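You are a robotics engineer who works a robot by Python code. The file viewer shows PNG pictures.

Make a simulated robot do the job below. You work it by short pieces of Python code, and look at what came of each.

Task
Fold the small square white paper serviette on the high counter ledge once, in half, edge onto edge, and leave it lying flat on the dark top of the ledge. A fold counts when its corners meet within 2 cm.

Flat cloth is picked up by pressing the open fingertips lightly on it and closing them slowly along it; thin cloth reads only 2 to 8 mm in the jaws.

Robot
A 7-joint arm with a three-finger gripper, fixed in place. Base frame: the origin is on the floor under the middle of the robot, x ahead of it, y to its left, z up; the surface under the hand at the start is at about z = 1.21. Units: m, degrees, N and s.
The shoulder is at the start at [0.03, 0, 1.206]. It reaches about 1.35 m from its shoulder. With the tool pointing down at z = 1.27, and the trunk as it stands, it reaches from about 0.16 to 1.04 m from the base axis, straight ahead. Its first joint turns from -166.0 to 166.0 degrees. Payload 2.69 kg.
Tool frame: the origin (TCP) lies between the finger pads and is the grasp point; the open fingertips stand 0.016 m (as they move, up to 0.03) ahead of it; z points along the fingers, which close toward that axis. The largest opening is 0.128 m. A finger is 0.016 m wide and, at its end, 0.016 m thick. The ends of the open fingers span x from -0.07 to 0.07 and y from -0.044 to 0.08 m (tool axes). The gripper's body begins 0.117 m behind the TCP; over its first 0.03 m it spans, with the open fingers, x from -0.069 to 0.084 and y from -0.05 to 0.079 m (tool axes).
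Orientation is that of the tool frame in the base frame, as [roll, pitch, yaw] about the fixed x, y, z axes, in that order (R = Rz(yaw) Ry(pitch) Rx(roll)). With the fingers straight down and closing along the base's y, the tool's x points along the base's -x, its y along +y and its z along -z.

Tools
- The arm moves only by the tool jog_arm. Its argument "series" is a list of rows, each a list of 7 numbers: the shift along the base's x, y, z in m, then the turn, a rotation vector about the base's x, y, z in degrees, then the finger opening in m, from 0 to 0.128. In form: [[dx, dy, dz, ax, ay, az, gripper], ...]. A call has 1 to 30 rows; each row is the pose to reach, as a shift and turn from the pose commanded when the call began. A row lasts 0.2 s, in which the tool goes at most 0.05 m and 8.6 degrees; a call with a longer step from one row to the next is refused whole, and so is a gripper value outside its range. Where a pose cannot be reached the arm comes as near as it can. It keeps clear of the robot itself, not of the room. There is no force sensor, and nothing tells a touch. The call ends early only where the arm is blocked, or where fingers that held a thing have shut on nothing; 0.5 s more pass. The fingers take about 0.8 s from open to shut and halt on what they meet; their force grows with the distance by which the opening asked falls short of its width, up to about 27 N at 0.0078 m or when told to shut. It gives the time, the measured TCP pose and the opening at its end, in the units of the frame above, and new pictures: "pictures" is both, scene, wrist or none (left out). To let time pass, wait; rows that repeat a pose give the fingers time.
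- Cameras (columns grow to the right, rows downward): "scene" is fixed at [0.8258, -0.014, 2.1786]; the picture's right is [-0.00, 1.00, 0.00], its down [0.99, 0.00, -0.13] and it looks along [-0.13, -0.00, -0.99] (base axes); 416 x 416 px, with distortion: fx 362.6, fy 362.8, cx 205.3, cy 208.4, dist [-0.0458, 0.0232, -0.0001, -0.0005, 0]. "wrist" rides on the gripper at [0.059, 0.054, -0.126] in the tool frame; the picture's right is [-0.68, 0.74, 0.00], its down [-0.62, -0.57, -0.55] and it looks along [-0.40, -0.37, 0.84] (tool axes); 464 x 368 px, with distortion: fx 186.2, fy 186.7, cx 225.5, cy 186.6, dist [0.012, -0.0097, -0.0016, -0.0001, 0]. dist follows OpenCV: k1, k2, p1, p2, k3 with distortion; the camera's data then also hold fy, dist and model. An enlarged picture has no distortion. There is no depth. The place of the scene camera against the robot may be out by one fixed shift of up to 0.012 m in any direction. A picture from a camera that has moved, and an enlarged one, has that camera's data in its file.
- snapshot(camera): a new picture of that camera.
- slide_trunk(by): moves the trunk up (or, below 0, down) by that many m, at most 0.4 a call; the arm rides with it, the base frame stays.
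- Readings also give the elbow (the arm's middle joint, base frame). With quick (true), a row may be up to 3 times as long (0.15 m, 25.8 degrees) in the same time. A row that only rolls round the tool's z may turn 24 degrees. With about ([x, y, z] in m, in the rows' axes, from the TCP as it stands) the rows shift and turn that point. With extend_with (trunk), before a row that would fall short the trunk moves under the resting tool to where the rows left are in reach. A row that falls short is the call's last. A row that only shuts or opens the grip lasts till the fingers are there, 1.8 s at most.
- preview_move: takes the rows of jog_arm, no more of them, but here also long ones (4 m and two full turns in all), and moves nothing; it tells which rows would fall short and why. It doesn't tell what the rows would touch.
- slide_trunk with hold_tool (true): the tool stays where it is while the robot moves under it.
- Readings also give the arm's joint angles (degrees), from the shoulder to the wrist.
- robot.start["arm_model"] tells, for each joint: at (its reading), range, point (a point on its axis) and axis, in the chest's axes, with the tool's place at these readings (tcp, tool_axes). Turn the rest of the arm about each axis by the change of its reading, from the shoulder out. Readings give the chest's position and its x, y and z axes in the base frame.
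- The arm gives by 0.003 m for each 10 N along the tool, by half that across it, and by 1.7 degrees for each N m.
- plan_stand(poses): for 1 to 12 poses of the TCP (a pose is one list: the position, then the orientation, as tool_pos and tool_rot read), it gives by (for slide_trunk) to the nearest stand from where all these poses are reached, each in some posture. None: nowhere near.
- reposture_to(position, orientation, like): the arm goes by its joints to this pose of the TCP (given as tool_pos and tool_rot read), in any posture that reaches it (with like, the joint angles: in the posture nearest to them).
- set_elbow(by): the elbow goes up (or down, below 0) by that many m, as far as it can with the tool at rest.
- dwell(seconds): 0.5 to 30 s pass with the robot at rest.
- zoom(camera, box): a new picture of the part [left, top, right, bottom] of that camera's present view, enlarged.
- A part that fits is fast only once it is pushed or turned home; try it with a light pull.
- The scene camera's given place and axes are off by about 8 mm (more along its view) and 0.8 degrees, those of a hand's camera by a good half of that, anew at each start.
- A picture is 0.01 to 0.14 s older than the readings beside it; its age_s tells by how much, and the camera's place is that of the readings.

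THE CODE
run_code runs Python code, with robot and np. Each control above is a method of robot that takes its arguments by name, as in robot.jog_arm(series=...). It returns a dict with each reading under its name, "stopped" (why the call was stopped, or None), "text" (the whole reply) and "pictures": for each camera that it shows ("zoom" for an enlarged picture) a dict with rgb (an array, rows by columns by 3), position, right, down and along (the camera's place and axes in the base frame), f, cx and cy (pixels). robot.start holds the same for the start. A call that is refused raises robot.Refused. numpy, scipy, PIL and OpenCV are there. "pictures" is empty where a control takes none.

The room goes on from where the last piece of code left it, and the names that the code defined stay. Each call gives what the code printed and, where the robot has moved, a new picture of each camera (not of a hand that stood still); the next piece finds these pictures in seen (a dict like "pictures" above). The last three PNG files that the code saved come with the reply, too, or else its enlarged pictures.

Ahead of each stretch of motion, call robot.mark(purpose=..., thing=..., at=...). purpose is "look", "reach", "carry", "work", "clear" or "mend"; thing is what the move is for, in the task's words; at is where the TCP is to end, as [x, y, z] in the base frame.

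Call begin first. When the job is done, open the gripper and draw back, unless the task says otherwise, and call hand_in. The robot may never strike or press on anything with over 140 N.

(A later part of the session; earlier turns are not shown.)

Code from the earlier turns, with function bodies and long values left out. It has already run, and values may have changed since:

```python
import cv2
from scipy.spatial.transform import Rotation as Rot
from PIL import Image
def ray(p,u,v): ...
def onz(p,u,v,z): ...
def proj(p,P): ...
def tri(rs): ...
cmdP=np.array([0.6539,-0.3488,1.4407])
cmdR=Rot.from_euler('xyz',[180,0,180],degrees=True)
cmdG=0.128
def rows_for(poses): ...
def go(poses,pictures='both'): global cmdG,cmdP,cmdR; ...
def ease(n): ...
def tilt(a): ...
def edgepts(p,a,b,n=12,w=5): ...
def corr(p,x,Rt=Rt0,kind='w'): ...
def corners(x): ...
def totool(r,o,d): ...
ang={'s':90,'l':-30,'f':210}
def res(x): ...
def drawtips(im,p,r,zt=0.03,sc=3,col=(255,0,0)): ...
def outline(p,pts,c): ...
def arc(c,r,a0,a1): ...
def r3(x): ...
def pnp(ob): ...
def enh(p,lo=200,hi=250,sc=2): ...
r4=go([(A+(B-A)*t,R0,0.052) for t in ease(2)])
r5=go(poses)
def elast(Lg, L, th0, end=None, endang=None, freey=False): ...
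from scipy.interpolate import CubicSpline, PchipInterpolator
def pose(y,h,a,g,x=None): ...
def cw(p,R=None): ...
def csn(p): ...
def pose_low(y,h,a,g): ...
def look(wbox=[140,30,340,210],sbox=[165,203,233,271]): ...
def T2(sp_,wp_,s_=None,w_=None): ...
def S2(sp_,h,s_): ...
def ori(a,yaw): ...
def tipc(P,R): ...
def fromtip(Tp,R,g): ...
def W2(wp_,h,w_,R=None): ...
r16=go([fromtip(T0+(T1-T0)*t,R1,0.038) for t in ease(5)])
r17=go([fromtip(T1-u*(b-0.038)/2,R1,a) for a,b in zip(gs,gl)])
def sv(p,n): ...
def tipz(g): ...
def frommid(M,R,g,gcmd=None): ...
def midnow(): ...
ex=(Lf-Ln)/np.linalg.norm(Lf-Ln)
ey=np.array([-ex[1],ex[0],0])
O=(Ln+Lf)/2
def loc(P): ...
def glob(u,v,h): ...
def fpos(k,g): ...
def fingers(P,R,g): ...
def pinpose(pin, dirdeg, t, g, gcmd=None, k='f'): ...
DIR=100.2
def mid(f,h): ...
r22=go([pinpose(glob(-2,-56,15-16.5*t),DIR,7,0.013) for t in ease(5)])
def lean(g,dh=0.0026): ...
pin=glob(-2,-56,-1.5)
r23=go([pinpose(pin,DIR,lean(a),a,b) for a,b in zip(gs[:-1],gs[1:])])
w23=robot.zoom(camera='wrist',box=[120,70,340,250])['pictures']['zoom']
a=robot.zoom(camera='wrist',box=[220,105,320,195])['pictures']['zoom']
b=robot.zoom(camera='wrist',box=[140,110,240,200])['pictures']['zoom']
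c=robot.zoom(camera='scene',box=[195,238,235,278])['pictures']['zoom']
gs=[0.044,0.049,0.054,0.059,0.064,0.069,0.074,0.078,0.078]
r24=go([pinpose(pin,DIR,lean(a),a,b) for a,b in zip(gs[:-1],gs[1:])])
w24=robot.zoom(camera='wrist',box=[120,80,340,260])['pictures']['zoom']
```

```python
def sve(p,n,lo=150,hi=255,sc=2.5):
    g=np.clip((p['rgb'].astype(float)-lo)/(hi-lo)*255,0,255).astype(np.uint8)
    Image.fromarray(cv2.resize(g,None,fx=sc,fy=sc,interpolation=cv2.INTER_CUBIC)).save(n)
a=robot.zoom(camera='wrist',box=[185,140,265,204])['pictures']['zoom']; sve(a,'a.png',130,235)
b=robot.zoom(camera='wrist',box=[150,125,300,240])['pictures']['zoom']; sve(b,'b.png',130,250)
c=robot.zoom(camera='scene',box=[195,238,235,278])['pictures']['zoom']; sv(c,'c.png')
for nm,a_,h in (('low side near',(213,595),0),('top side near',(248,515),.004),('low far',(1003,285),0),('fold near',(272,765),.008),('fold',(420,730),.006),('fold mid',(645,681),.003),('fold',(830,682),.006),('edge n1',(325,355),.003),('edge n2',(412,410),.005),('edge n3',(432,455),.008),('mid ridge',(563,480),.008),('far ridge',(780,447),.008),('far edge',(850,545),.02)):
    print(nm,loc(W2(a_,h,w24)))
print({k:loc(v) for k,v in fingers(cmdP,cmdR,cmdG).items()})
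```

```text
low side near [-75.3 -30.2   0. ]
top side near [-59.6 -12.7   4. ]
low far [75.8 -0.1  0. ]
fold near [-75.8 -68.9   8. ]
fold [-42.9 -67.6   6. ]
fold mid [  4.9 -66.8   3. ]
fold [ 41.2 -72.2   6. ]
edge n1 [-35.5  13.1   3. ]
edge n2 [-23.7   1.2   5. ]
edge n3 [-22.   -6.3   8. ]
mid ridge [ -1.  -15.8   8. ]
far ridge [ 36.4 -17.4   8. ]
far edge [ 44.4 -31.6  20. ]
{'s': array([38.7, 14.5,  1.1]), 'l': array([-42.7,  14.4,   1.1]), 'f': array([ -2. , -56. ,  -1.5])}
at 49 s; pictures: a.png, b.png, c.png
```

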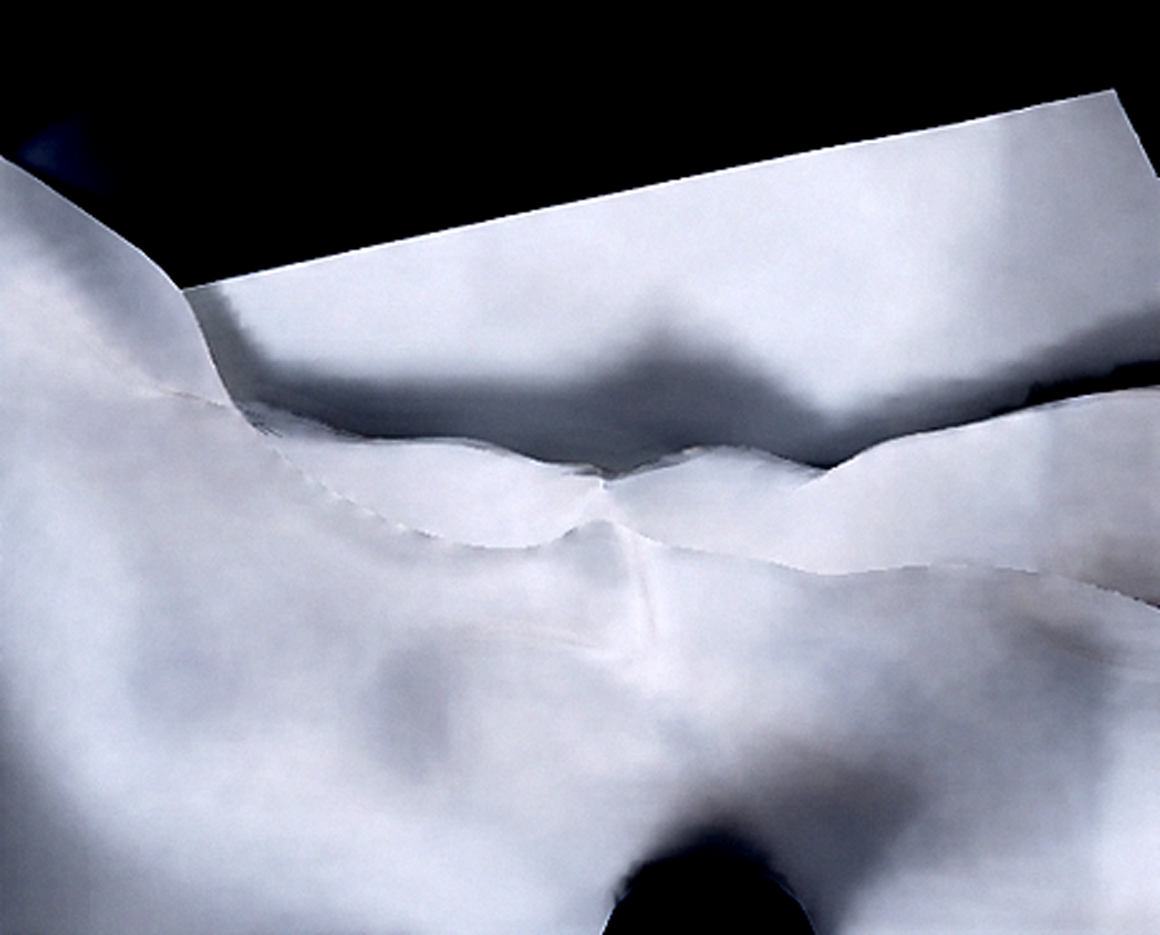

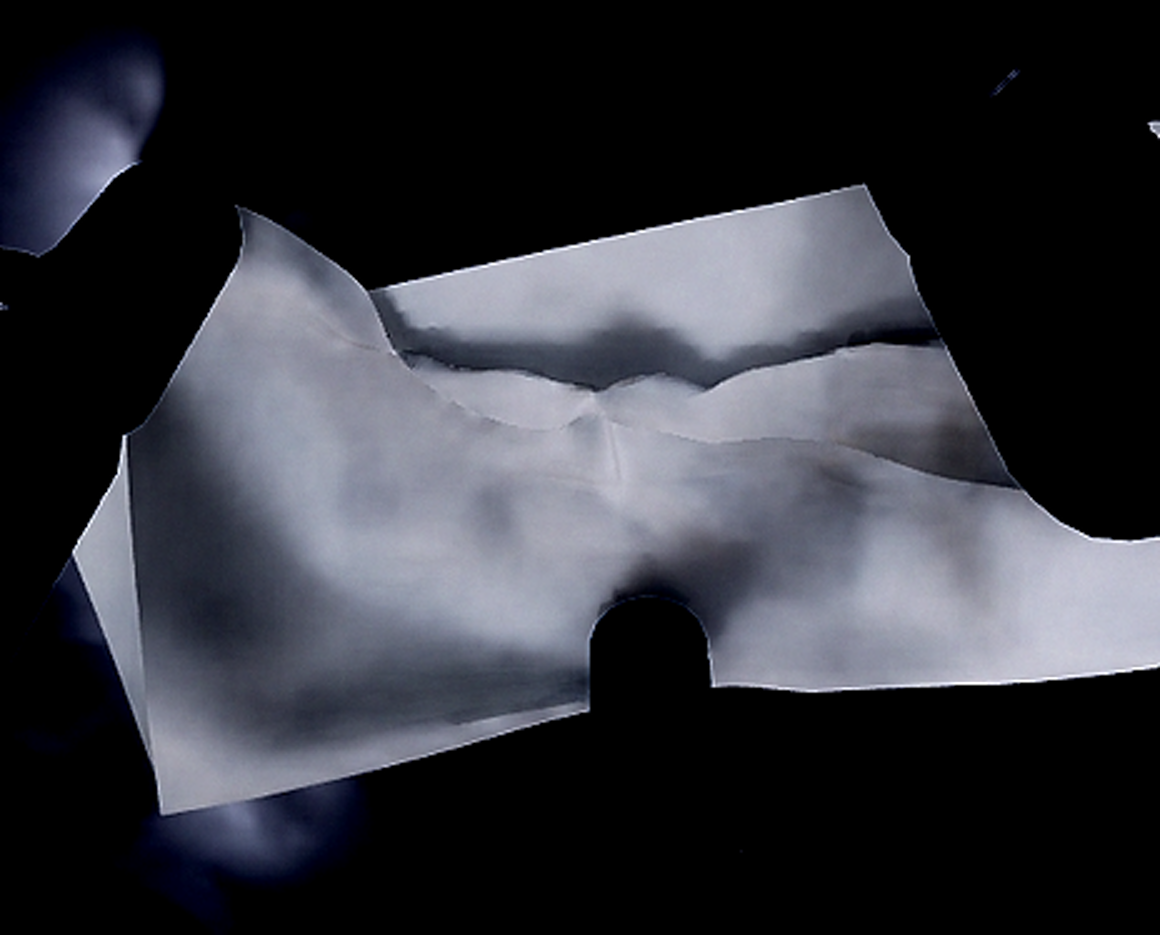

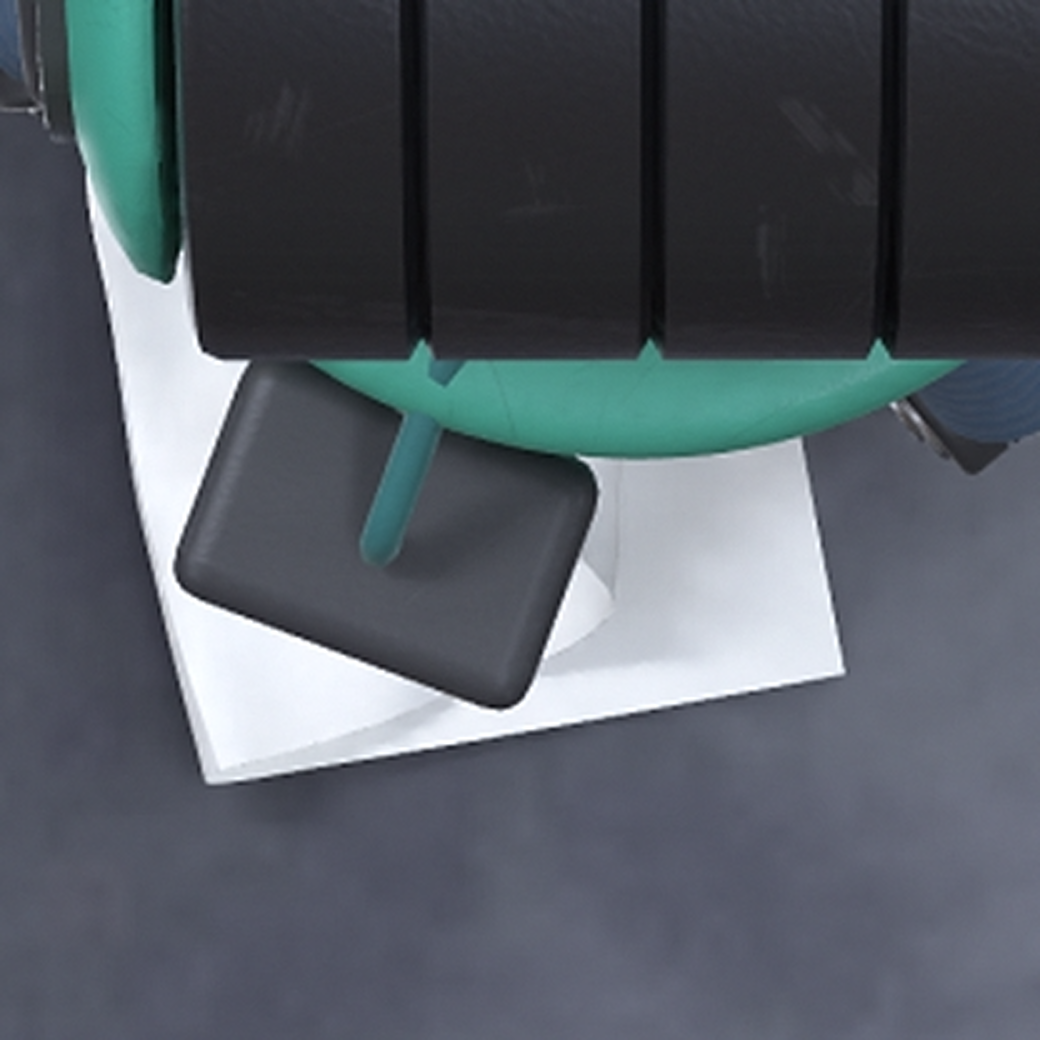

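```python
def path(keys,n,ts=None):
    # keys: list of (tip centre, R, g) after the present pose
    ks=[(tipc(cmdP,cmdR),cmdR,cmdG)]+keys
    ts=np.linspace(0,1,len(ks)) if ts is None else ts
    K=np.array([[*k[0],*(k[1]*cmdR.inv()).as_rotvec(),k[2]] for k in ks]); sp=PchipInterpolator(ts,K)
    while True:
        ps=[fromtip(sp(t)[:3],Rot.from_rotvec(sp(t)[3:6])*cmdR,float(sp(t)[6])) for t in ease(n)]
        q=[(cmdP,cmdR,0)]+ps
        if max(np.degrees((b[1]*a[1].inv()).magnitude()) for a,b in zip(q,q[1:]))<8.2 and max(np.linalg.norm(a[0]-b[0]) for a,b in zip(q,q[1:]))<0.047: return ps
        n+=1
Rl=pinpose(pin,DIR,-42,0.078)[1]
poses=path([(glob(-2,0,24),pinpose(pin,DIR,-5,0.078)[1],0.078),(glob(0,48,40),Rl,0.078)],10,[0,.35,1])
robot.mark(purpose='look',thing='paper serviette',at=poses[-1][0].round(4).tolist())
r25=go(poses)
s25=robot.zoom(camera='scene',box=[180,205,248,273])['pictures']['zoom']; sve(s25,'a.png',60,255)
c_=proj(cw(r25['pictures']['wrist']),glob(0,-25,5)); print(c_)
w25=robot.zoom(camera='wrist',box=[int(c_[0]-75),int(c_[1]-60),int(c_[0]+75),int(c_[1]+60)])['pictures']['zoom']; sve(w25,'b.png',40,255)
w25b=robot.zoom(camera='wrist',box=[int(c_[0]-36),int(c_[1]-29),int(c_[0]+36),int(c_[1]+29)])['pictures']['zoom']; sve(w25b,'c.png',40,255)
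```

```text
clock: 51.7
tool_pos: [0.763, 0.1062, 1.2735]
tool_rot: [-155.7, 35.5, 138.3]
gripper_width: 0.0784
joint angles: [-22.6, 15.3, 23.1, 77.1, -41.9, 78.9, 86.0]
elbow: [0.2872, 0.1055, 1.6591]
joints allow a turn about the tool's z of: [90.0, -260.0]
trunk travel left (down, up): [-0.153, 0.197]
chest position: [0.0008, 0.0002, 1.2048]
chest axes: [[1.0, 0.0001, -0.0002], [-0.0001, 1.0, -0.0001], [0.0002, 0.0001, 1.0]]
stopped None cmd [0.764  0.1059 1.2728] err [-0.001   0.0003  0.0007]
[229.10142567 159.01564444]
at 52 s; pictures: scene, wrist, a.png, b.png, c.png
```

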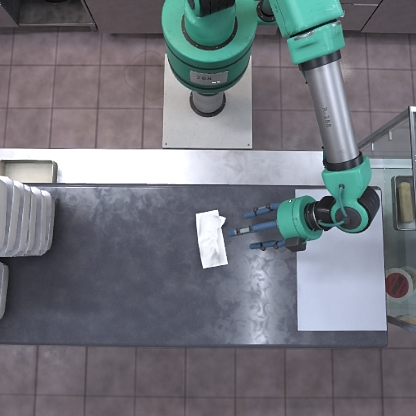

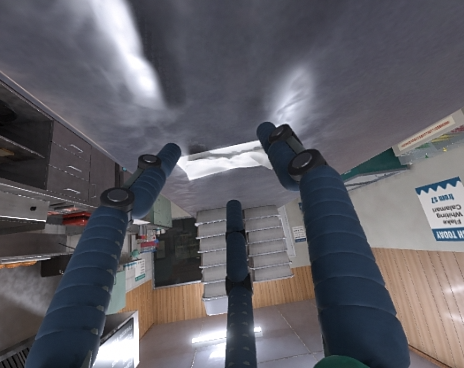

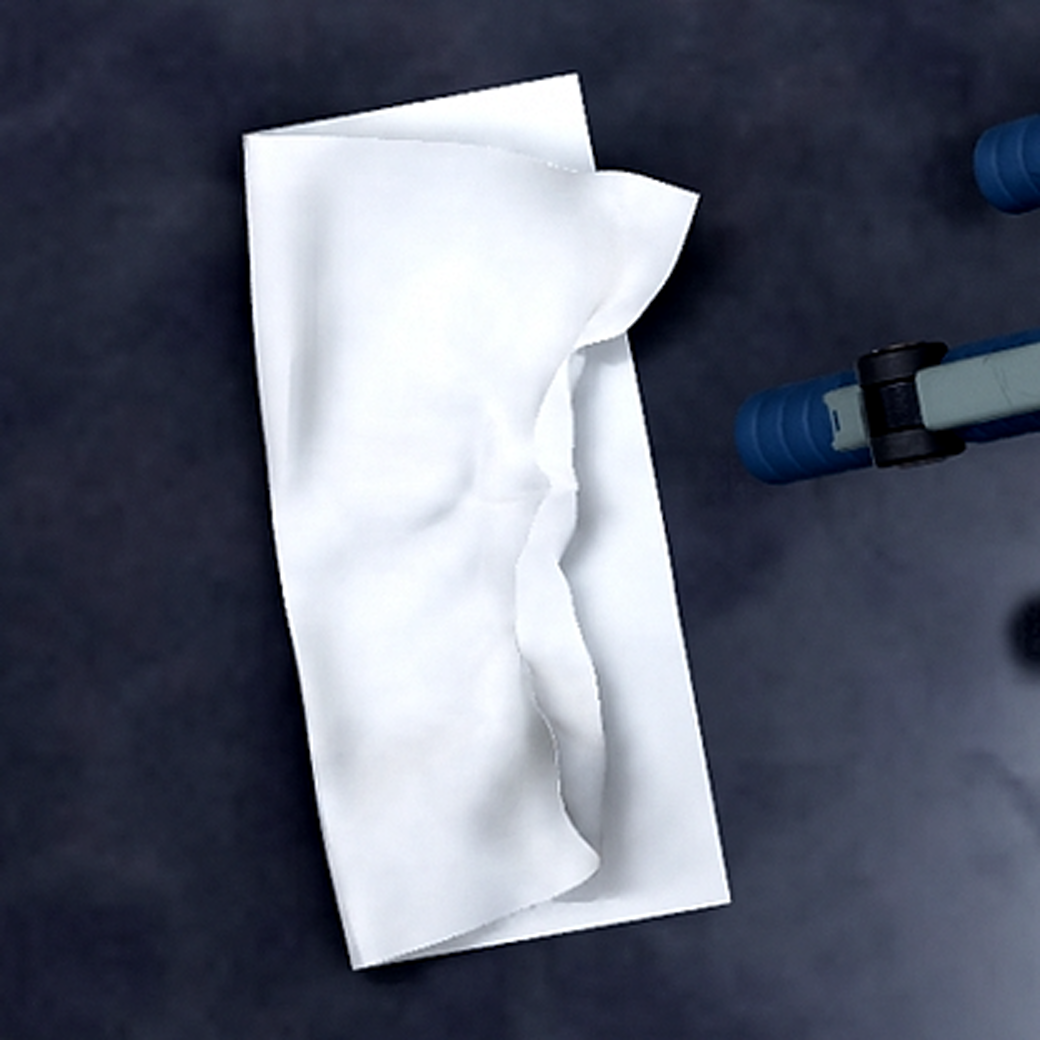

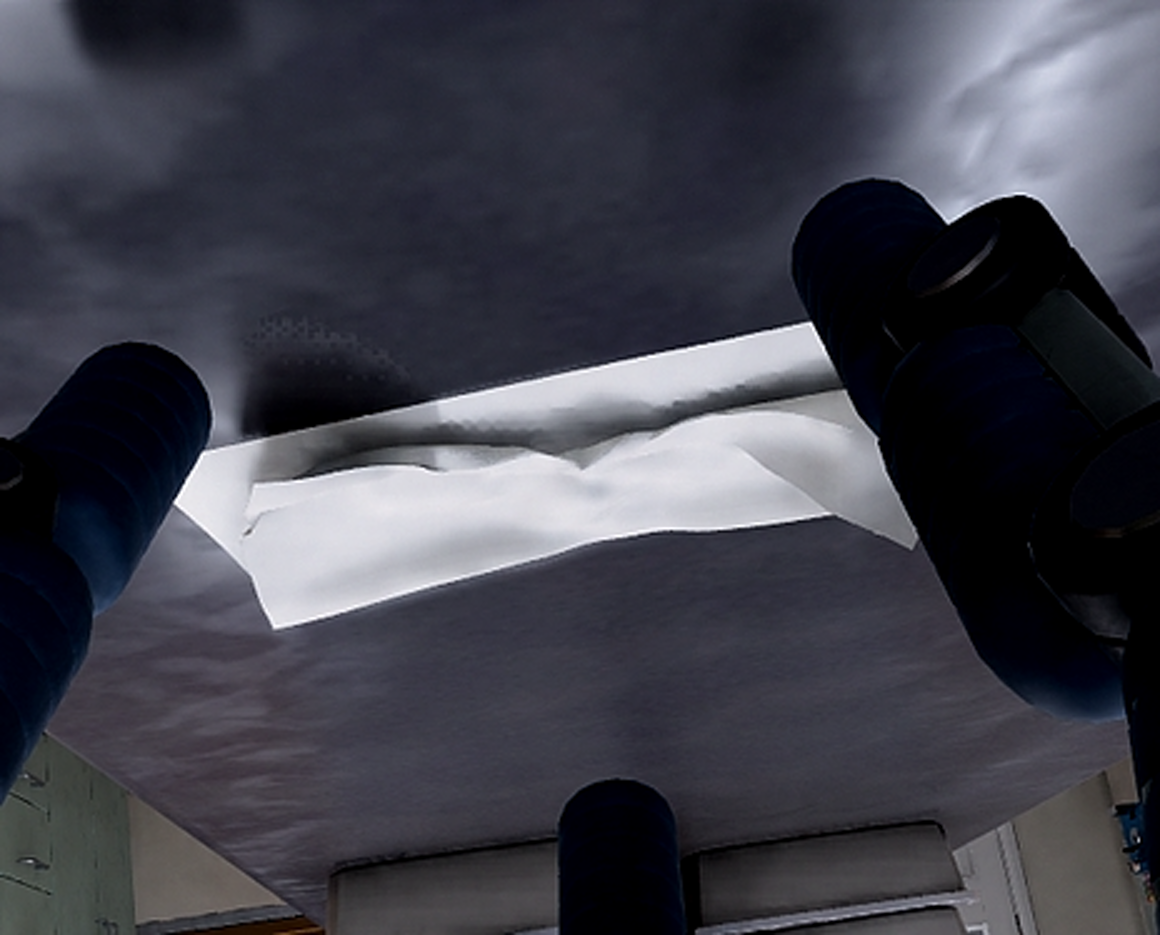

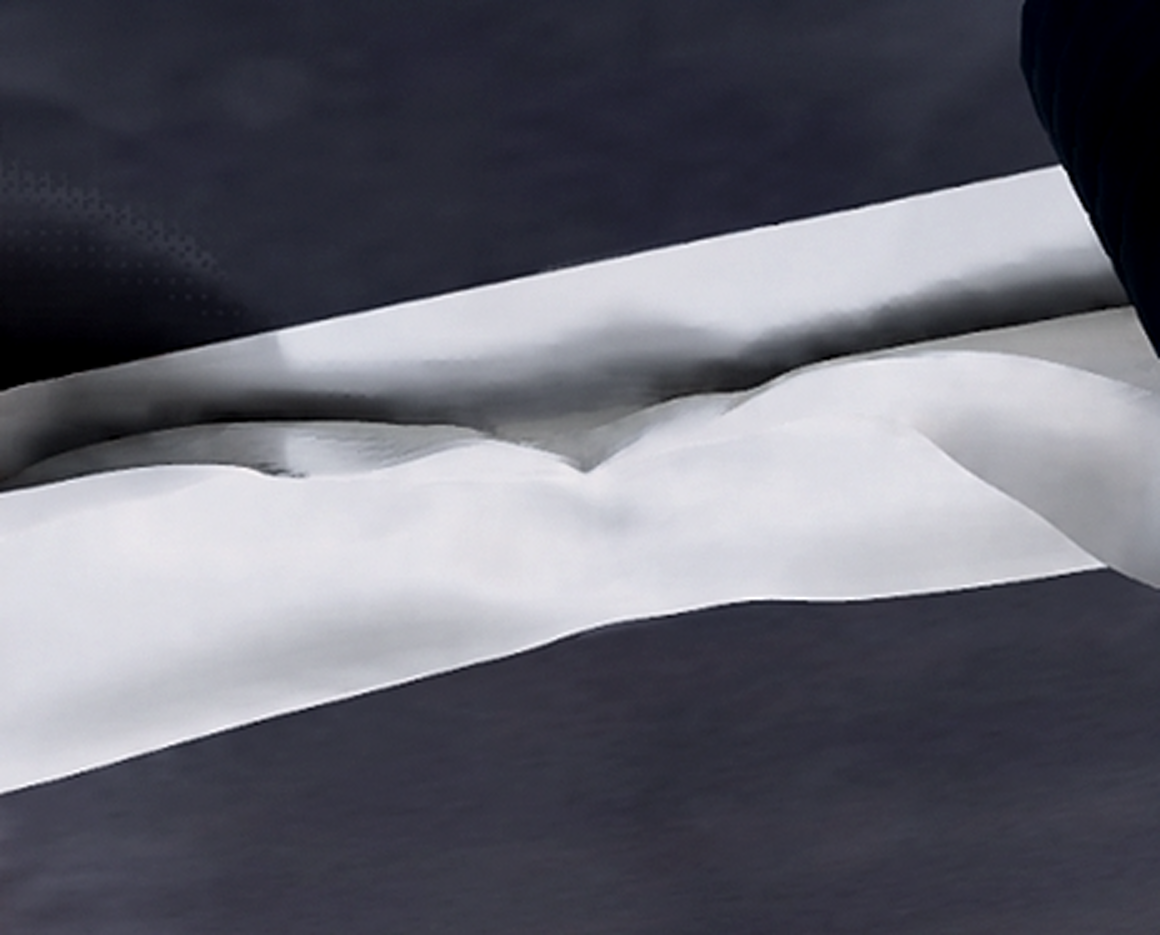

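```python
def T3(sp_,wp_,s_,w_): P,e=T2(sp_,wp_,s_,w_); return loc(P),e
print(loc(S2((577,73),0,s25)),loc(S2((731,902),0,s25)))
for nm,a_,b_ in (('near corner',(699,194),(254,484)),('fold near',(244,135),(273,629)),('notch',(577,491),(582,468)),('far corner',(558,790),(913,548)),('edge n3',(578,349),(440,470)),('kink',(560,565),(655,437))):
    print(nm,T3(a_,b_,s25,w25))
for a_ in ((244,135),(252,300),(272,480),(285,590),(310,760),(354,967)): print(loc(S2(a_,.006,s25)))
for a_ in ((599,862),(600,690),(560,565),(573,420),(535,430),(550,487),(517,575),(520,650),(545,720)): print(a_,loc(S2(a_,.01,s25)))
print(loc(W2((205,452),0,w25)),loc(W2((810,322),0,w25)))
a=robot.zoom(camera='scene',box=[198,222,230,254])['pictures']['zoom']; sve(a,'a.png',170,255)
```

```text
[-74.8   0.5   0. ] [74.3  2.1  0. ]
near corner (array([-46.9,  16.6,  15.4]), np.float64(0.0029))
fold near (array([-71.2, -60.4,  11.7]), np.float64(0.0022))
notch (array([  0.1, -12.8,  10.5]), np.float64(0.0018))
far corner (array([ 51.1, -25.3,  30.7]), np.float64(0.0026))
edge n3 (array([-23.7,  -8.5,   7.9]), np.float64(0.0036))
kink (array([ 12.6, -17.7,   5.5]), np.float64(0.0023))
[-73.  -60.2   6. ]
[-43.7 -63.5   6. ]
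[-11.7 -65.3   6. ]
[  7.8 -66.1   6. ]
[ 37.7 -66.7   6. ]
[ 74.3 -65.    6. ]
(599, 862) [ 63.4 -19.9  10. ]
(600, 690) [ 34.1 -14.7  10. ]
(560, 565) [ 11.5 -17.8  10. ]
(573, 420) [-13.1 -11.3  10. ]
(535, 430) [-12.5 -18.2  10. ]
(550, 487) [ -2.2 -17.3  10. ]
(517, 575) [ 12.  -25.6  10. ]
(520, 650) [ 25.  -27.2  10. ]
(545, 720) [ 37.7 -25.   10. ]
[-59.   -0.7   0. ] [40.7  1.4  0. ]
at 52 s; pictures: a.png
```

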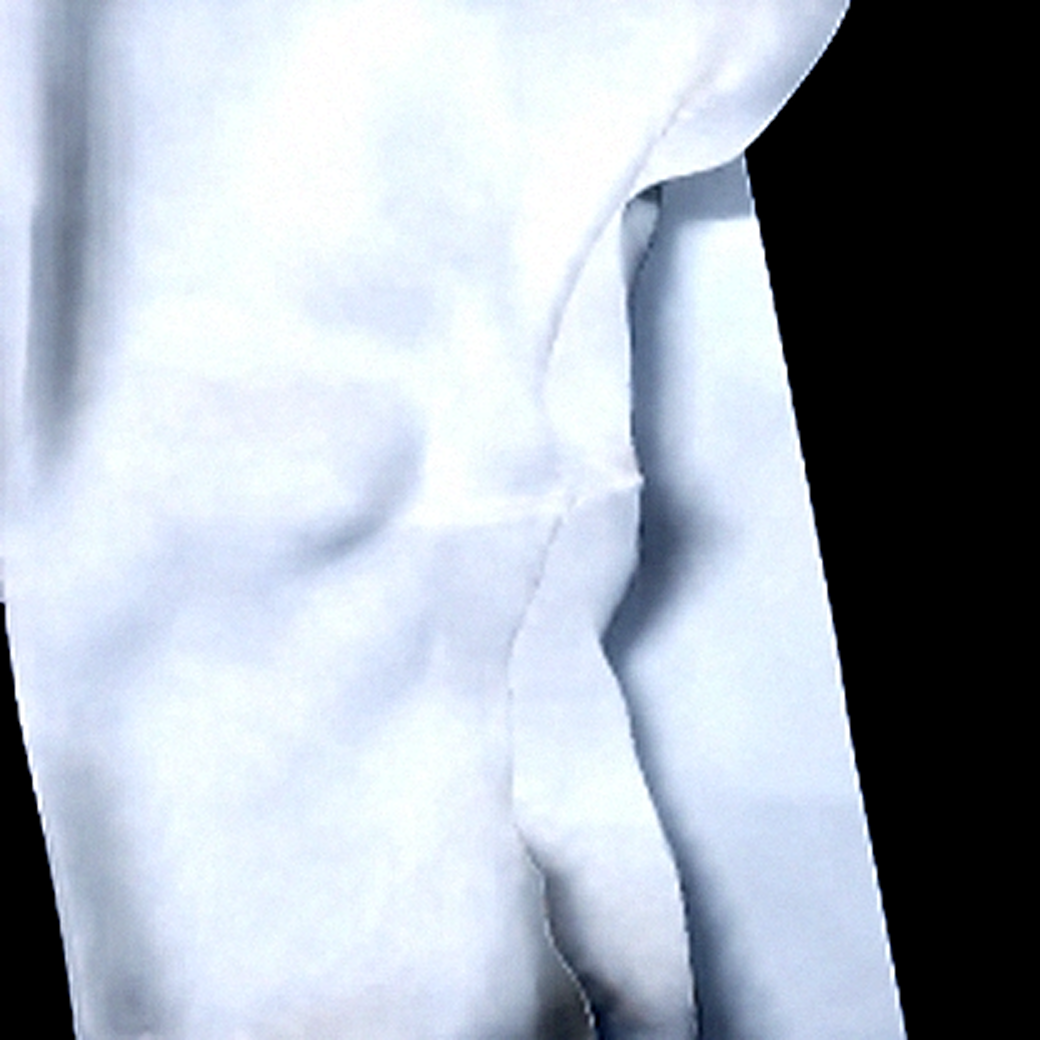

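```python
def twopose(A,B,ka='l',kb='f',lift=0.004,gcmd=None):
    # fingertip ka at A, kb at B, the third fingertip 'lift' higher
    A=np.array(A);B=np.array(B); d=np.linalg.norm(B-A); g=2*(d/np.sqrt(3)-0.008)
    kc=[k for k in ang if k not in(ka,kb)][0]
    a,b,c=fpos(ka,g),fpos(kb,g),fpos(kc,g)
    e1=(b-a)/np.linalg.norm(b-a); e2=c-(a+b)/2; H=np.linalg.norm(e2); e2/=H; e3=np.cross(e1,e2)
    E1=(B-A)/d; n=np.cross([0,0,1],E1); n/=np.linalg.norm(n); up=np.cross(E1,n)
    sg=-np.sign(e3[2]); t=np.arcsin(lift/H); E2=sg*n*np.cos(t)+up*np.sin(t)
    R=Rot.from_matrix(np.c_[E1,E2,np.cross(E1,E2)]@np.c_[e1,e2,e3].T)
    return (A-R.apply(a),R,g if gcmd is None else gcmd)
def key(p): return (tipc(p[0],p[1]),p[1],p[2])
p1=twopose(glob(-43,6,40),glob(44,-40,41)); p2=twopose(glob(-43,7,18),glob(44,-38,19.2))
poses=path([key(p1),key(p2)],14,[0,.72,1])
for p in poses[::2]+poses[-1:]: print({k:loc(v) for k,v in fingers(*p).items()},round(p[2],3))
robot.mark(purpose='mend',thing='paper serviette',at=(p2[0]-[0,0,0.02]).round(4).tolist())
r26=go(poses)
w26=robot.zoom(camera='wrist',box=[100,90,320,270])['pictures']['zoom']; sv(w26,'a.png')
```

```text
{'s': array([41. , 66.9, 26.1]), 'l': array([-40.9,  65.7,  26.5]), 'f': array([ 1. , 12.7, 72.7])} 0.079
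{'s': array([42.4, 66.3, 27.9]), 'l': array([-42.1,  56.3,  30.1]), 'f': array([ 8.4, -0.1, 69. ])} 0.082
{'s': array([43. , 64.8, 32.7]), 'l': array([-43.5,  40. ,  35.5]), 'f': array([ 20.7, -17.6,  61.3])} 0.088
{'s': array([42.2, 61.9, 39.6]), 'l': array([-43.7,  21.8,  39.7]), 'f': array([ 33.5, -31.7,  51.5])} 0.093
{'s': array([40.8, 58.9, 44.3]), 'l': array([-43.2,   9. ,  40.9]), 'f': array([ 42. , -38.9,  43.7])} 0.097
{'s': array([40.1, 58.4, 43.1]), 'l': array([-43. ,   5.9,  38.6]), 'f': array([ 44.1, -39.9,  39.6])} 0.098
{'s': array([39.7, 58.9, 32.1]), 'l': array([-43. ,   6. ,  27.5]), 'f': array([ 44.2, -39.2,  28.6])} 0.097
{'s': array([39.4, 59.6, 23.7]), 'l': array([-43. ,   6.8,  19.1]), 'f': array([ 44. , -38.2,  20.3])} 0.097
{'s': array([39.4, 59.8, 22.6]), 'l': array([-43.,   7.,  18.]), 'f': array([ 44. , -38. ,  19.2])} 0.097
clock: 55.1
tool_pos: [0.7865, 0.05, 1.2559]
tool_rot: [177.3, 0.6, 162.6]
gripper_width: 0.097
joint angles: [-2.9, 14.3, 19.7, 77.0, 2.5, 67.4, 19.4]
elbow: [0.2876, 0.013, 1.6746]
joints allow a turn about the tool's z of: [150.0, -190.0]
trunk travel left (down, up): [-0.153, 0.197]
chest position: [0.0007, 0.0001, 1.2048]
chest axes: [[1.0, 0.0001, -0.0002], [-0.0001, 1.0, 0.0], [0.0002, 0.0, 1.0]]
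stopped None cmd [0.7869 0.0497 1.255 ] err [-0.0004  0.0003  0.0009]
at 55 s; pictures: scene, wrist, a.png
```

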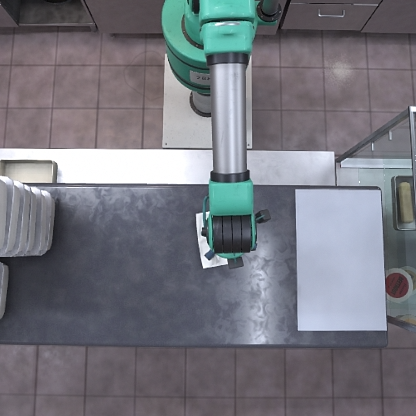

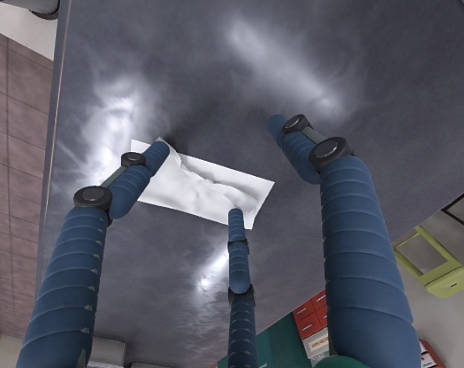

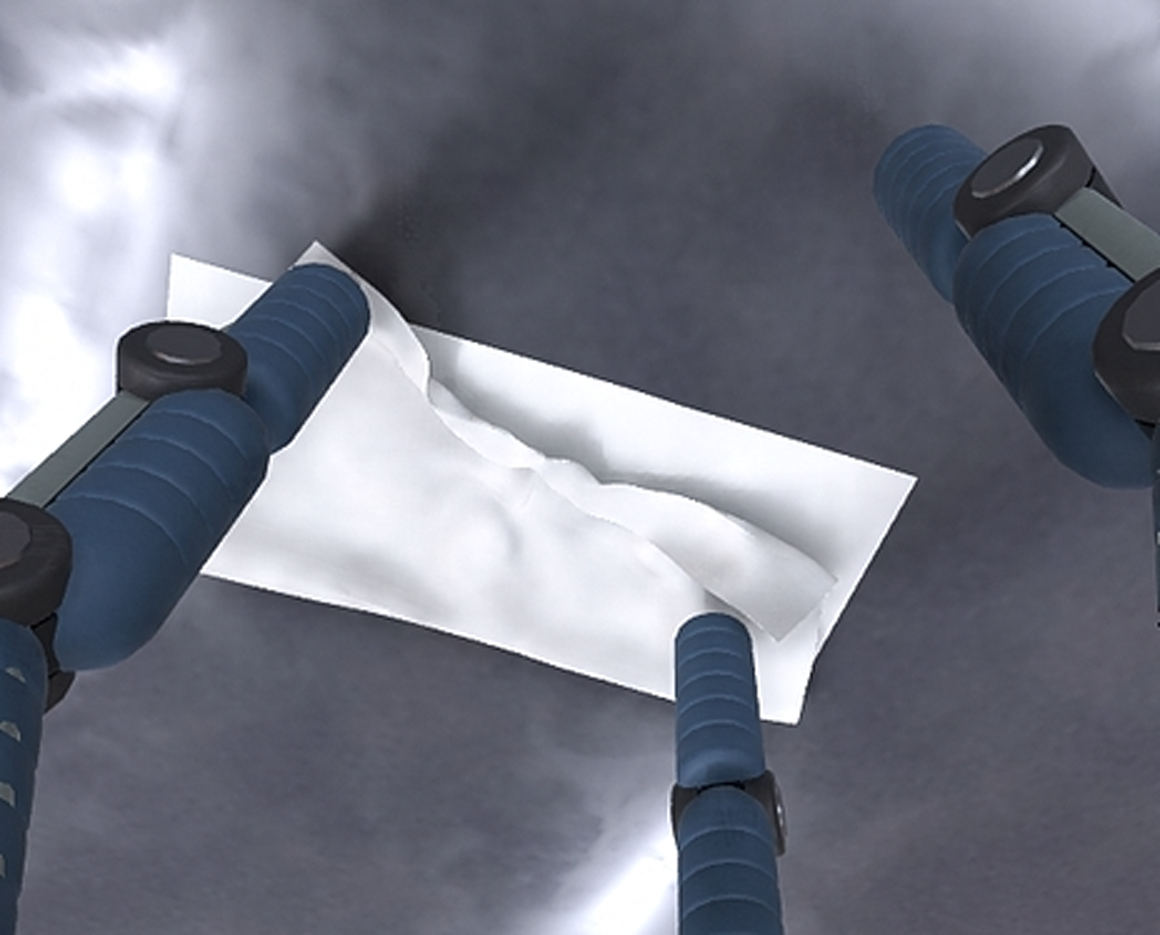

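```python
g26=cmdG
poses=[twopose(glob(-43-0.3*t,7+0.5*t,18-20.8*t),glob(44+0.5*t,-38+2*t,19.2-20.8*t),gcmd=g26) for t in ease(5)]
r27=go(poses)
w27=robot.zoom(camera='wrist',box=[100,90,320,270])['pictures']['zoom']; sv(w27,'a.png')
```

```text
clock: 56.4
tool_pos: [0.7846, 0.0503, 1.2374]
tool_rot: [177.6, 0.6, 163.8]
gripper_width: 0.097
joint angles: [-3.0, 14.6, 20.5, 77.7, 2.4, 65.9, 18.3]
elbow: [0.2927, 0.0158, 1.6725]
joints allow a turn about the tool's z of: [150.0, -190.0]
trunk travel left (down, up): [-0.153, 0.197]
chest position: [0.0004, 0.0001, 1.2049]
chest axes: [[1.0, 0.0001, 0.0001], [-0.0001, 1.0, 0.0], [-0.0001, 0.0, 1.0]]
stopped None cmd [0.7864 0.0511 1.2342] err [-0.0018 -0.0008  0.0032]
at 56 s; pictures: scene, wrist, a.png
```

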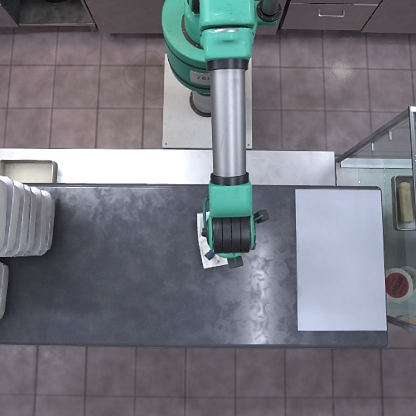

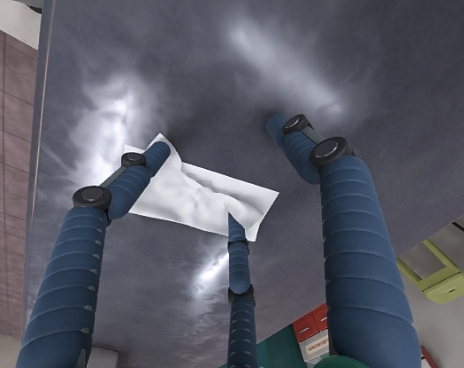

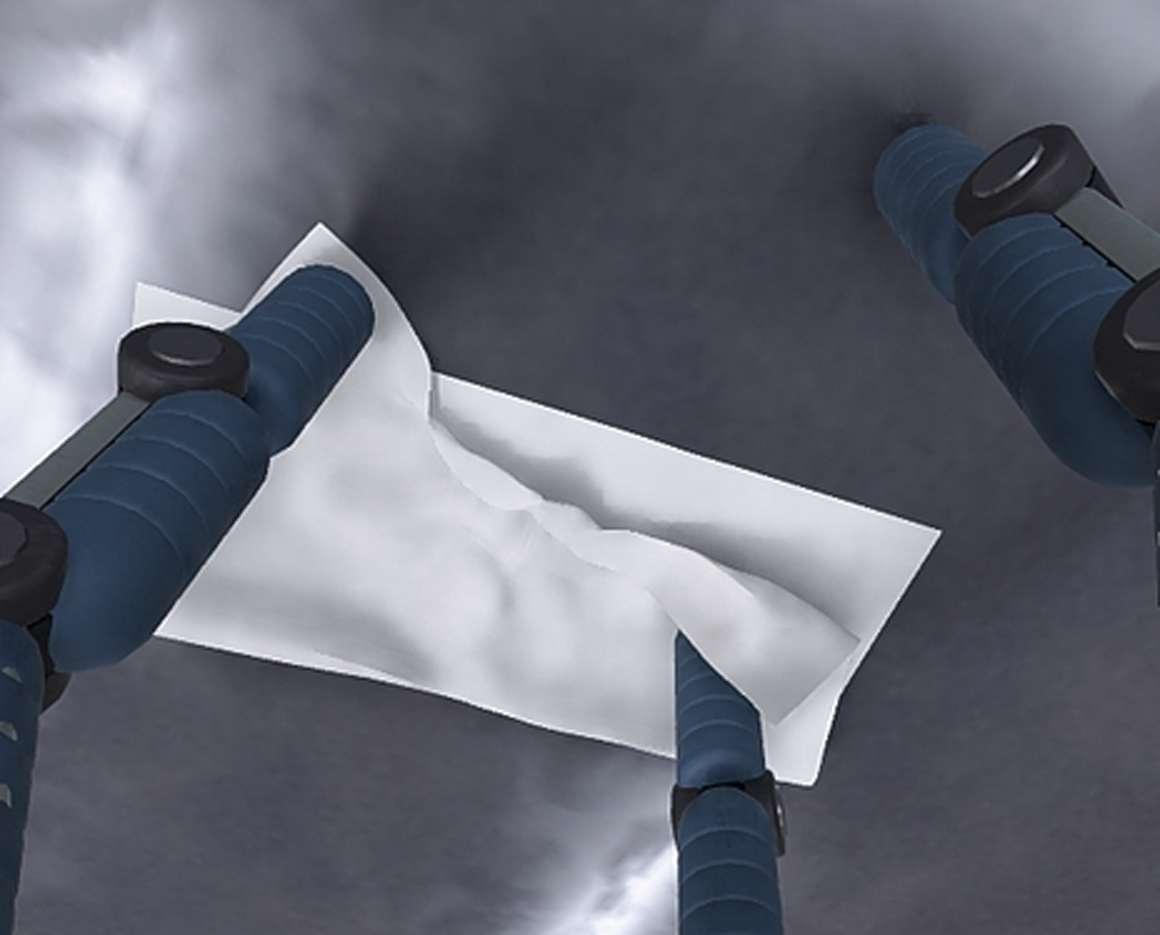

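```python
def stroke(As,Bs,**kw):
    ps=[twopose(glob(*a),glob(*b),**kw) for a,b in zip(As,Bs)]
    gs=[p[2] for p in ps[1:]]+[ps[-1][2]]
    return [(p[0],p[1],min(g,0.128)) for p,g in zip(ps,gs)]
n=8
poses=stroke([(-43.3-22.7*t,7.5,-2.6) for t in np.linspace(0,1,n)],[(44.5,-36,-1.3)]*n)
print([round(p[2],4) for p in poses])
r28=go(poses)
w28=robot.zoom(camera='wrist',box=[100,90,320,270])['pictures']['zoom']; sv(w28,'a.png')
```

```text
[np.float64(0.1005), np.float64(0.1039), np.float64(0.1073), np.float64(0.1107), np.float64(0.1142), np.float64(0.1177), np.float64(0.1211), np.float64(0.1211)]
clock: 58.5
tool_pos: [0.7748, 0.0566, 1.2313]
tool_rot: [178.0, 0.5, 168.6]
gripper_width: 0.1217
joint angles: [-3.7, 13.5, 21.2, 79.2, 1.8, 65.1, 14.3]
elbow: [0.2863, 0.0158, 1.6756]
joints allow a turn about the tool's z of: [150.0, -180.0]
trunk travel left (down, up): [-0.153, 0.197]
chest position: [0.0005, 0.0001, 1.2048]
chest axes: [[1.0, 0.0001, 0.0], [-0.0001, 1.0, 0.0], [0.0, 0.0, 1.0]]
stopped None cmd [0.7743 0.0559 1.2283] err [0.0005 0.0007 0.003 ]
at 59 s; pictures: scene, wrist, a.png
```

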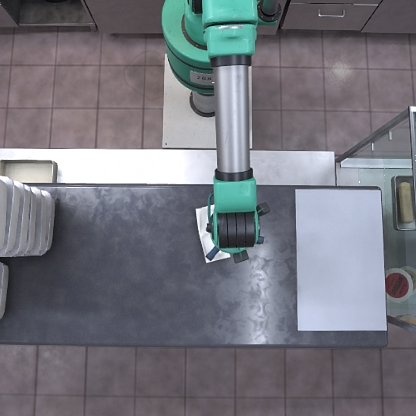

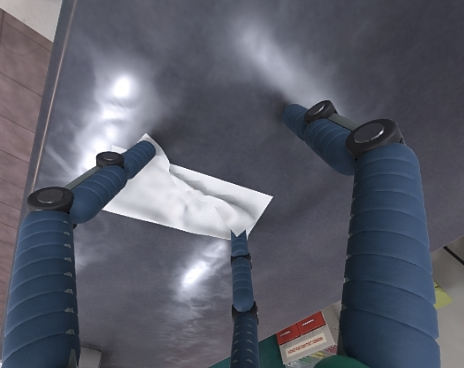

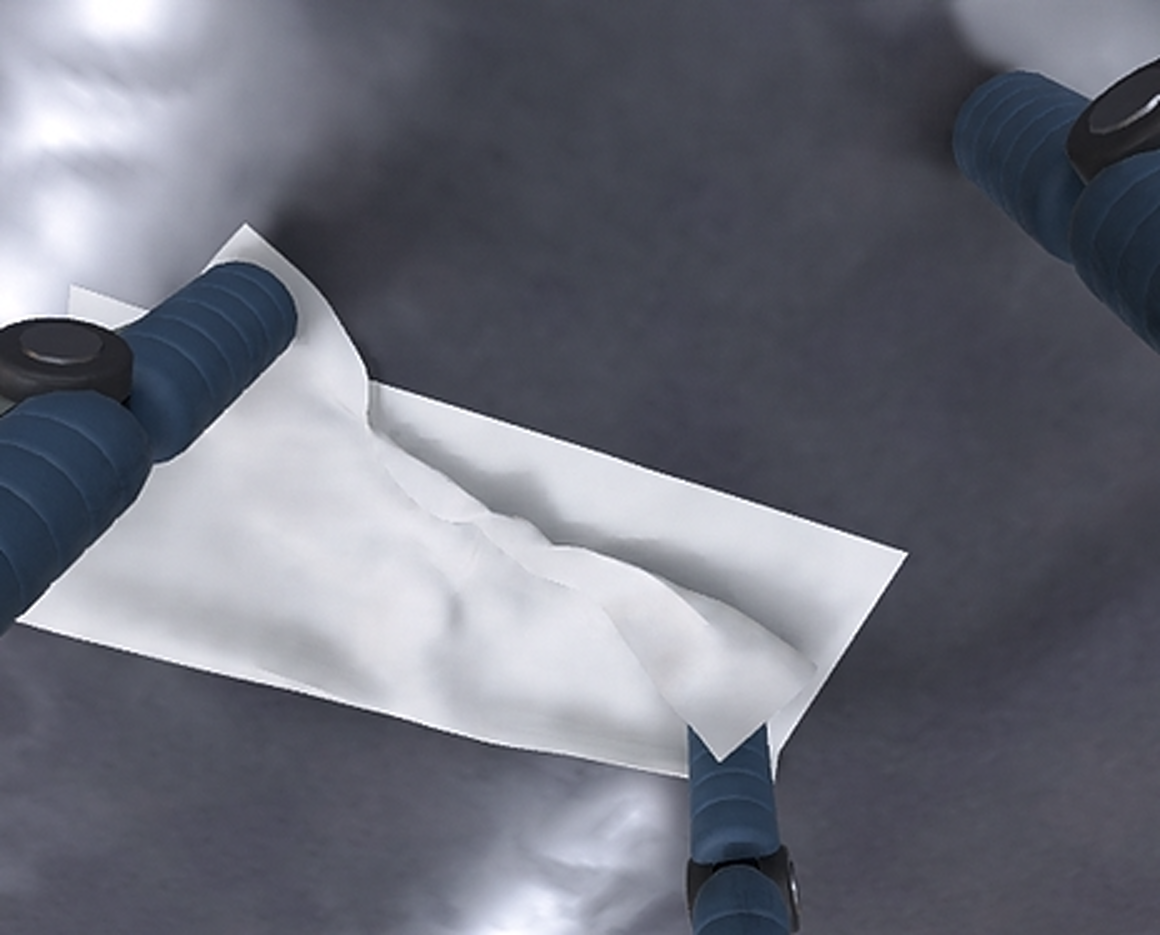

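```python
def meas(r): return np.array(r['tool_pos']),Rot.from_euler('xyz',r['tool_rot'],degrees=True),r['gripper_width']
for r in (r4,r5,r16,r17,r22,r23,r24,r26,r27,r28): print({k:float(loc(v)[2]) for k,v in fingers(*meas(r)).items()})
print({k:loc(v) for k,v in fingers(*meas(r28)).items()})
R27=Rot.from_euler('xyz',r27['tool_rot'],degrees=True)
for nm,a_,b_,h in (('low near',(137,283),(71,285),0),('low far',(941,531),(908,553),0),('top near',(320,223),(246,224),.002),('notch',(541,501),(490,511),.01),('far ridge',(859,638),(816,668),.005),('fold',(157,635),(20,622),.008),('fold',(675,757),(688,777),.006)):
    print(nm,loc(W2(a_,h,w27,R27)),loc(W2(b_,h,w28)))
a=robot.zoom(camera='wrist',box=[160,160,240,224])['pictures']['zoom']; sve(a,'a.png',150,235)
b=robot.zoom(camera='scene',box=[180,200,248,268])['pictures']['zoom']; sve(b,'b.png',60,255)
```

```text
{'s': -0.1, 'l': -0.2, 'f': -0.3}
{'s': -0.4, 'l': -0.8, 'f': -0.7}
{'s': 0.3, 'l': 1.2, 'f': 1.2}
{'s': -0.3, 'l': 0.4, 'f': 0.5}
{'s': 3.3, 'l': 3.3, 'f': 0.8}
{'s': 4.1, 'l': 4.1, 'f': 1.4}
{'s': 3.7, 'l': 3.7, 'f': 1.3}
{'s': 23.5, 'l': 19.0, 'f': 20.0}
{'s': 4.7, 'l': 0.6, 'f': 1.7}
{'s': 4.9, 'l': 0.8, 'f': 1.8}
{'s': array([27.6, 82.2,  4.9]), 'l': array([-65.8,   8.1,   0.8]), 'f': array([ 45.1, -35.7,   1.8])}
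low near [-73.1   1.7   0. ] [-88.6  -0.4   0. ]
low far [74.7  3.9  0. ] [58.6 12.3  0. ]
top near [-47.2  22.5   2. ] [-66.1  21.7   2. ]
notch [-1.  -9.5 10. ] [-16.4  -5.4  10. ]
far ridge [ 69.  -21.9   5. ] [ 54.6 -16.1   5. ]
fold [-60.1 -64.3   8. ] [-84.4 -65.4   8. ]
fold [ 46.  -64.4   6. ] [ 45.3 -53.1   6. ]
at 59 s; pictures: a.png, b.png
```

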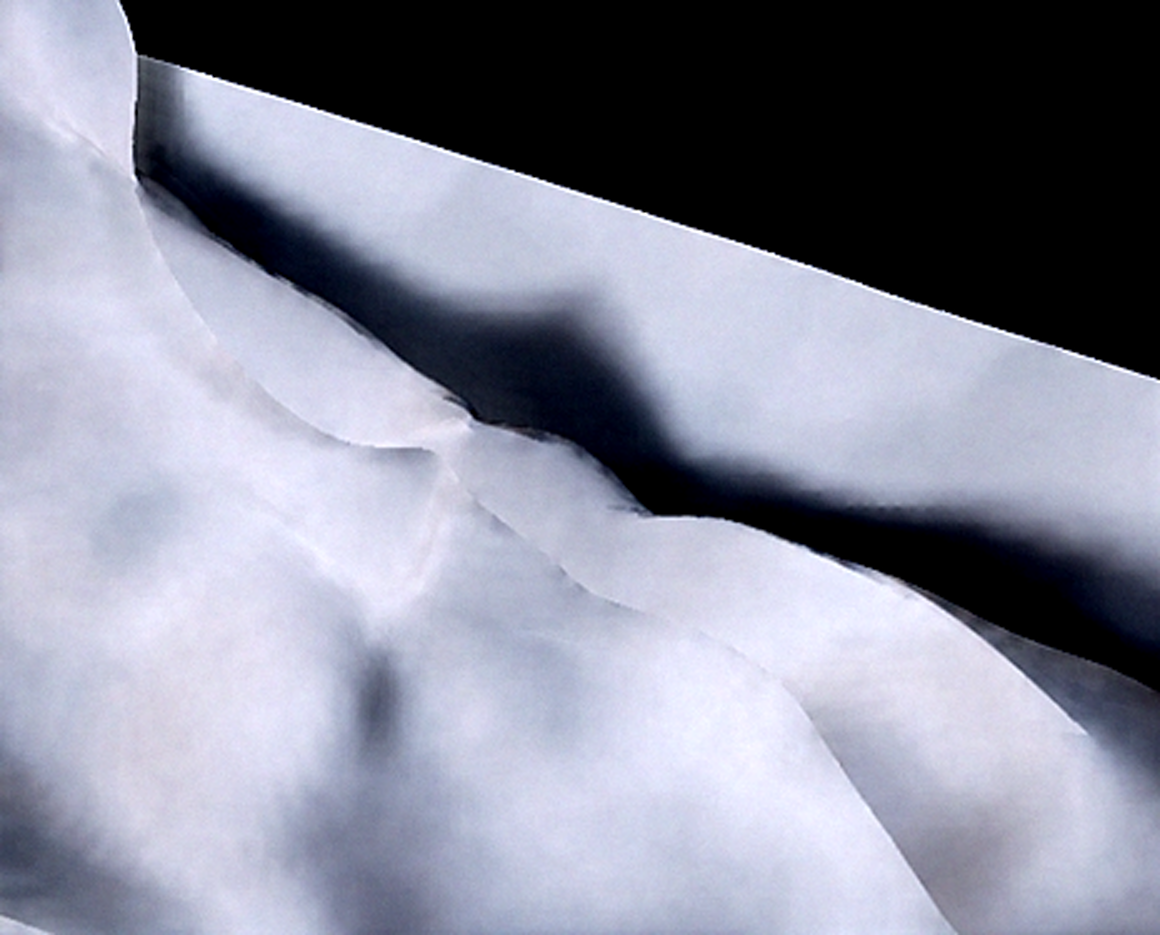

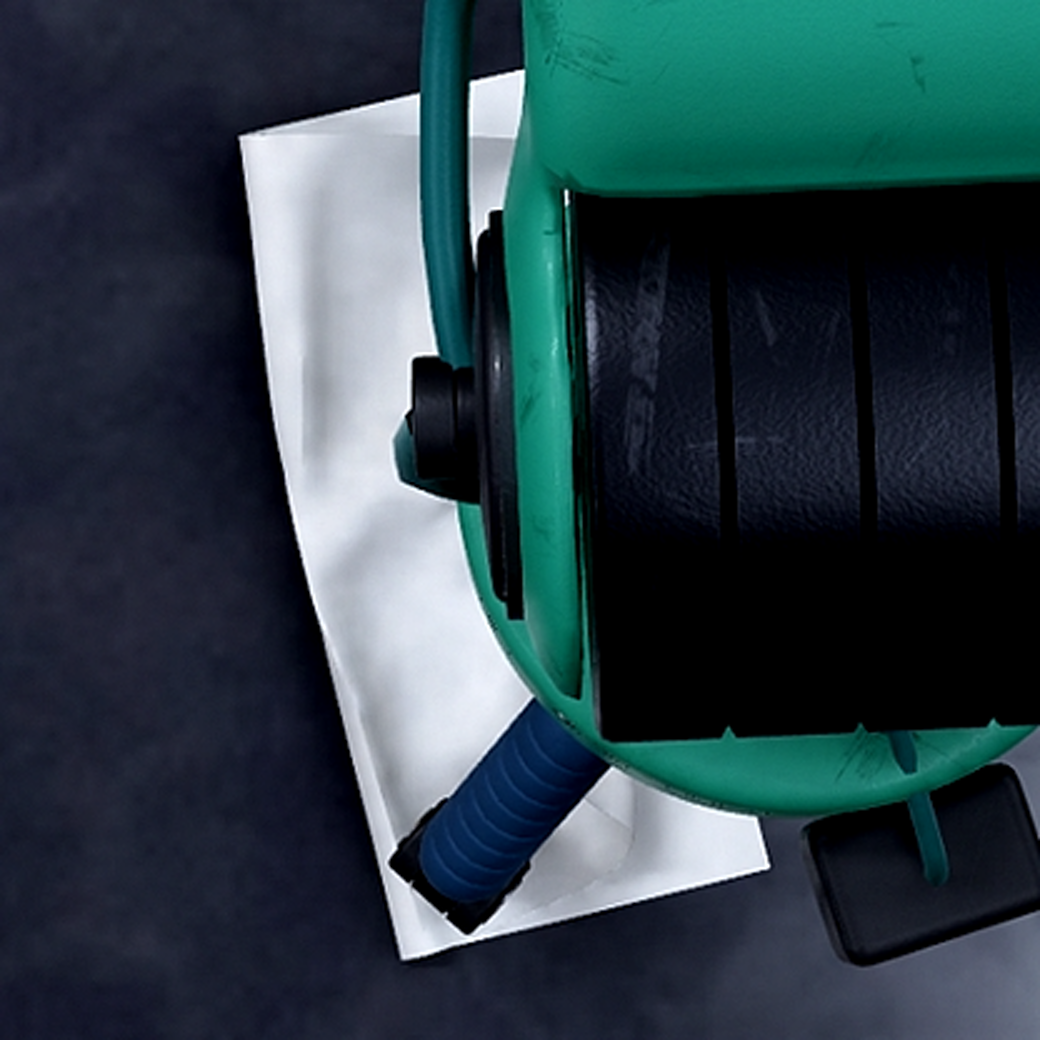

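```python
def setframe(Ln,Lf):
    global ex,ey,O
    ex=(Lf-Ln)/np.linalg.norm(Lf-Ln); ey=np.array([-ex[1],ex[0],0]); O=(Ln+Lf)/2
    print('frame',O.round(4),round(np.degrees(np.arctan2(ex[1],ex[0])),1),round(np.linalg.norm(Lf-Ln),4))
Lf=S2((770,868),0,b); d_=Lf-W2((908,553),0,w28); Ln=W2((71,285),0,w28)+d_; Ln=Lf+(Ln-Lf)/np.linalg.norm(Ln-Lf)*0.1495
print(d_); setframe(Ln,Lf)
print(loc(S2((240,136),.01,b)),loc(S2((401,960),.005,b)),loc(S2((630,845),.005,b)),loc(W2((816,668),.005,w28)+d_))
print({k:loc(v) for k,v in fingers(cmdP,cmdR,cmdG).items()})
fl=fingers(cmdP,cmdR,cmdG)
p0=twopose(fl['l']+[0,0,.026]-ey*0.003+ex*0.004,fl['f']+[0,0,.018]-ey*0.006-ex*0.002)
p1=twopose(glob(44,-59,19),glob(46.3,-37,23),'f','s',0.002)
p2=twopose(glob(44,-58,12),glob(46.3,-36,15.5),'f','s',0.002)
print(p2[2],p2[1].as_euler('xyz',degrees=True))
poses=path([key(p0),key(p1),key(p2)],15,[0,.25,.82,1])
poses=[(P,R,g if g>p2[2]+0.0035 else p2[2]) for P,R,g in poses]
for p in poses[::2]+poses[-1:]: print({k:loc(v) for k,v in fingers(*p).items()},round(p[2],4))
```

```text
[-0.002  -0.0005  0.    ]
frame [0.7573 0.0414 1.2105] 15.1 0.1495
[-73.2 -58.4  10. ] [ 73.9 -66.9   5. ] [ 64.7 -23.1   5. ] [ 68.3 -28.    5. ]
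{'s': array([51.1, 71.5,  2. ]), 'l': array([-47.7,   5.9,  -2.6]), 'f': array([ 58.6, -47. ,  -1.3])}
0.009859621033572786 [175.08877429  -9.57567087 160.01788877]
{'s': array([51.3, 71.3,  3.5]), 'l': array([-47.7,   6. ,  -0.9]), 'f': array([ 58.5, -47.2,  -0. ])} 0.1211
{'s': array([52.8, 68.9, 13.8]), 'l': array([-46.8,   5.6,  11.1]), 'f': array([ 57.8, -48.9,   8.7])} 0.1202
{'s': array([55.2, 61.2, 24.2]), 'l': array([-43.5,   2.6,  23.7]), 'f': array([ 56.5, -53.3,  16.8])} 0.1165
{'s': array([54.4, 29. , 22.7]), 'l': array([-22.2, -12. ,  22.9]), 'f': array([ 51.3, -57.2,  13.3])} 0.0842
{'s': array([ 49.1, -17.4,  21.7]), 'l': array([ 11.4, -35.5,  21.7]), 'f': array([ 45.6, -58.6,  15.1])} 0.0323
{'s': array([ 46.3, -37. ,  23. ]), 'l': array([ 25.9, -46.3,  23. ]), 'f': array([ 44., -59.,  19.])} 0.0099
{'s': array([ 46.3, -36.6,  18.3]), 'l': array([ 25.9, -45.9,  18.4]), 'f': array([ 44. , -58.6,  14.6])} 0.0099
{'s': array([ 46.3, -36. ,  15.5]), 'l': array([ 25.9, -45.3,  15.7]), 'f': array([ 44., -58.,  12.])} 0.0099
{'s': array([ 46.3, -36. ,  15.5]), 'l': array([ 25.9, -45.3,  15.7]), 'f': array([ 44., -58.,  12.])} 0.0099
at 59 s; pictures: none, as the robot has not moved
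```

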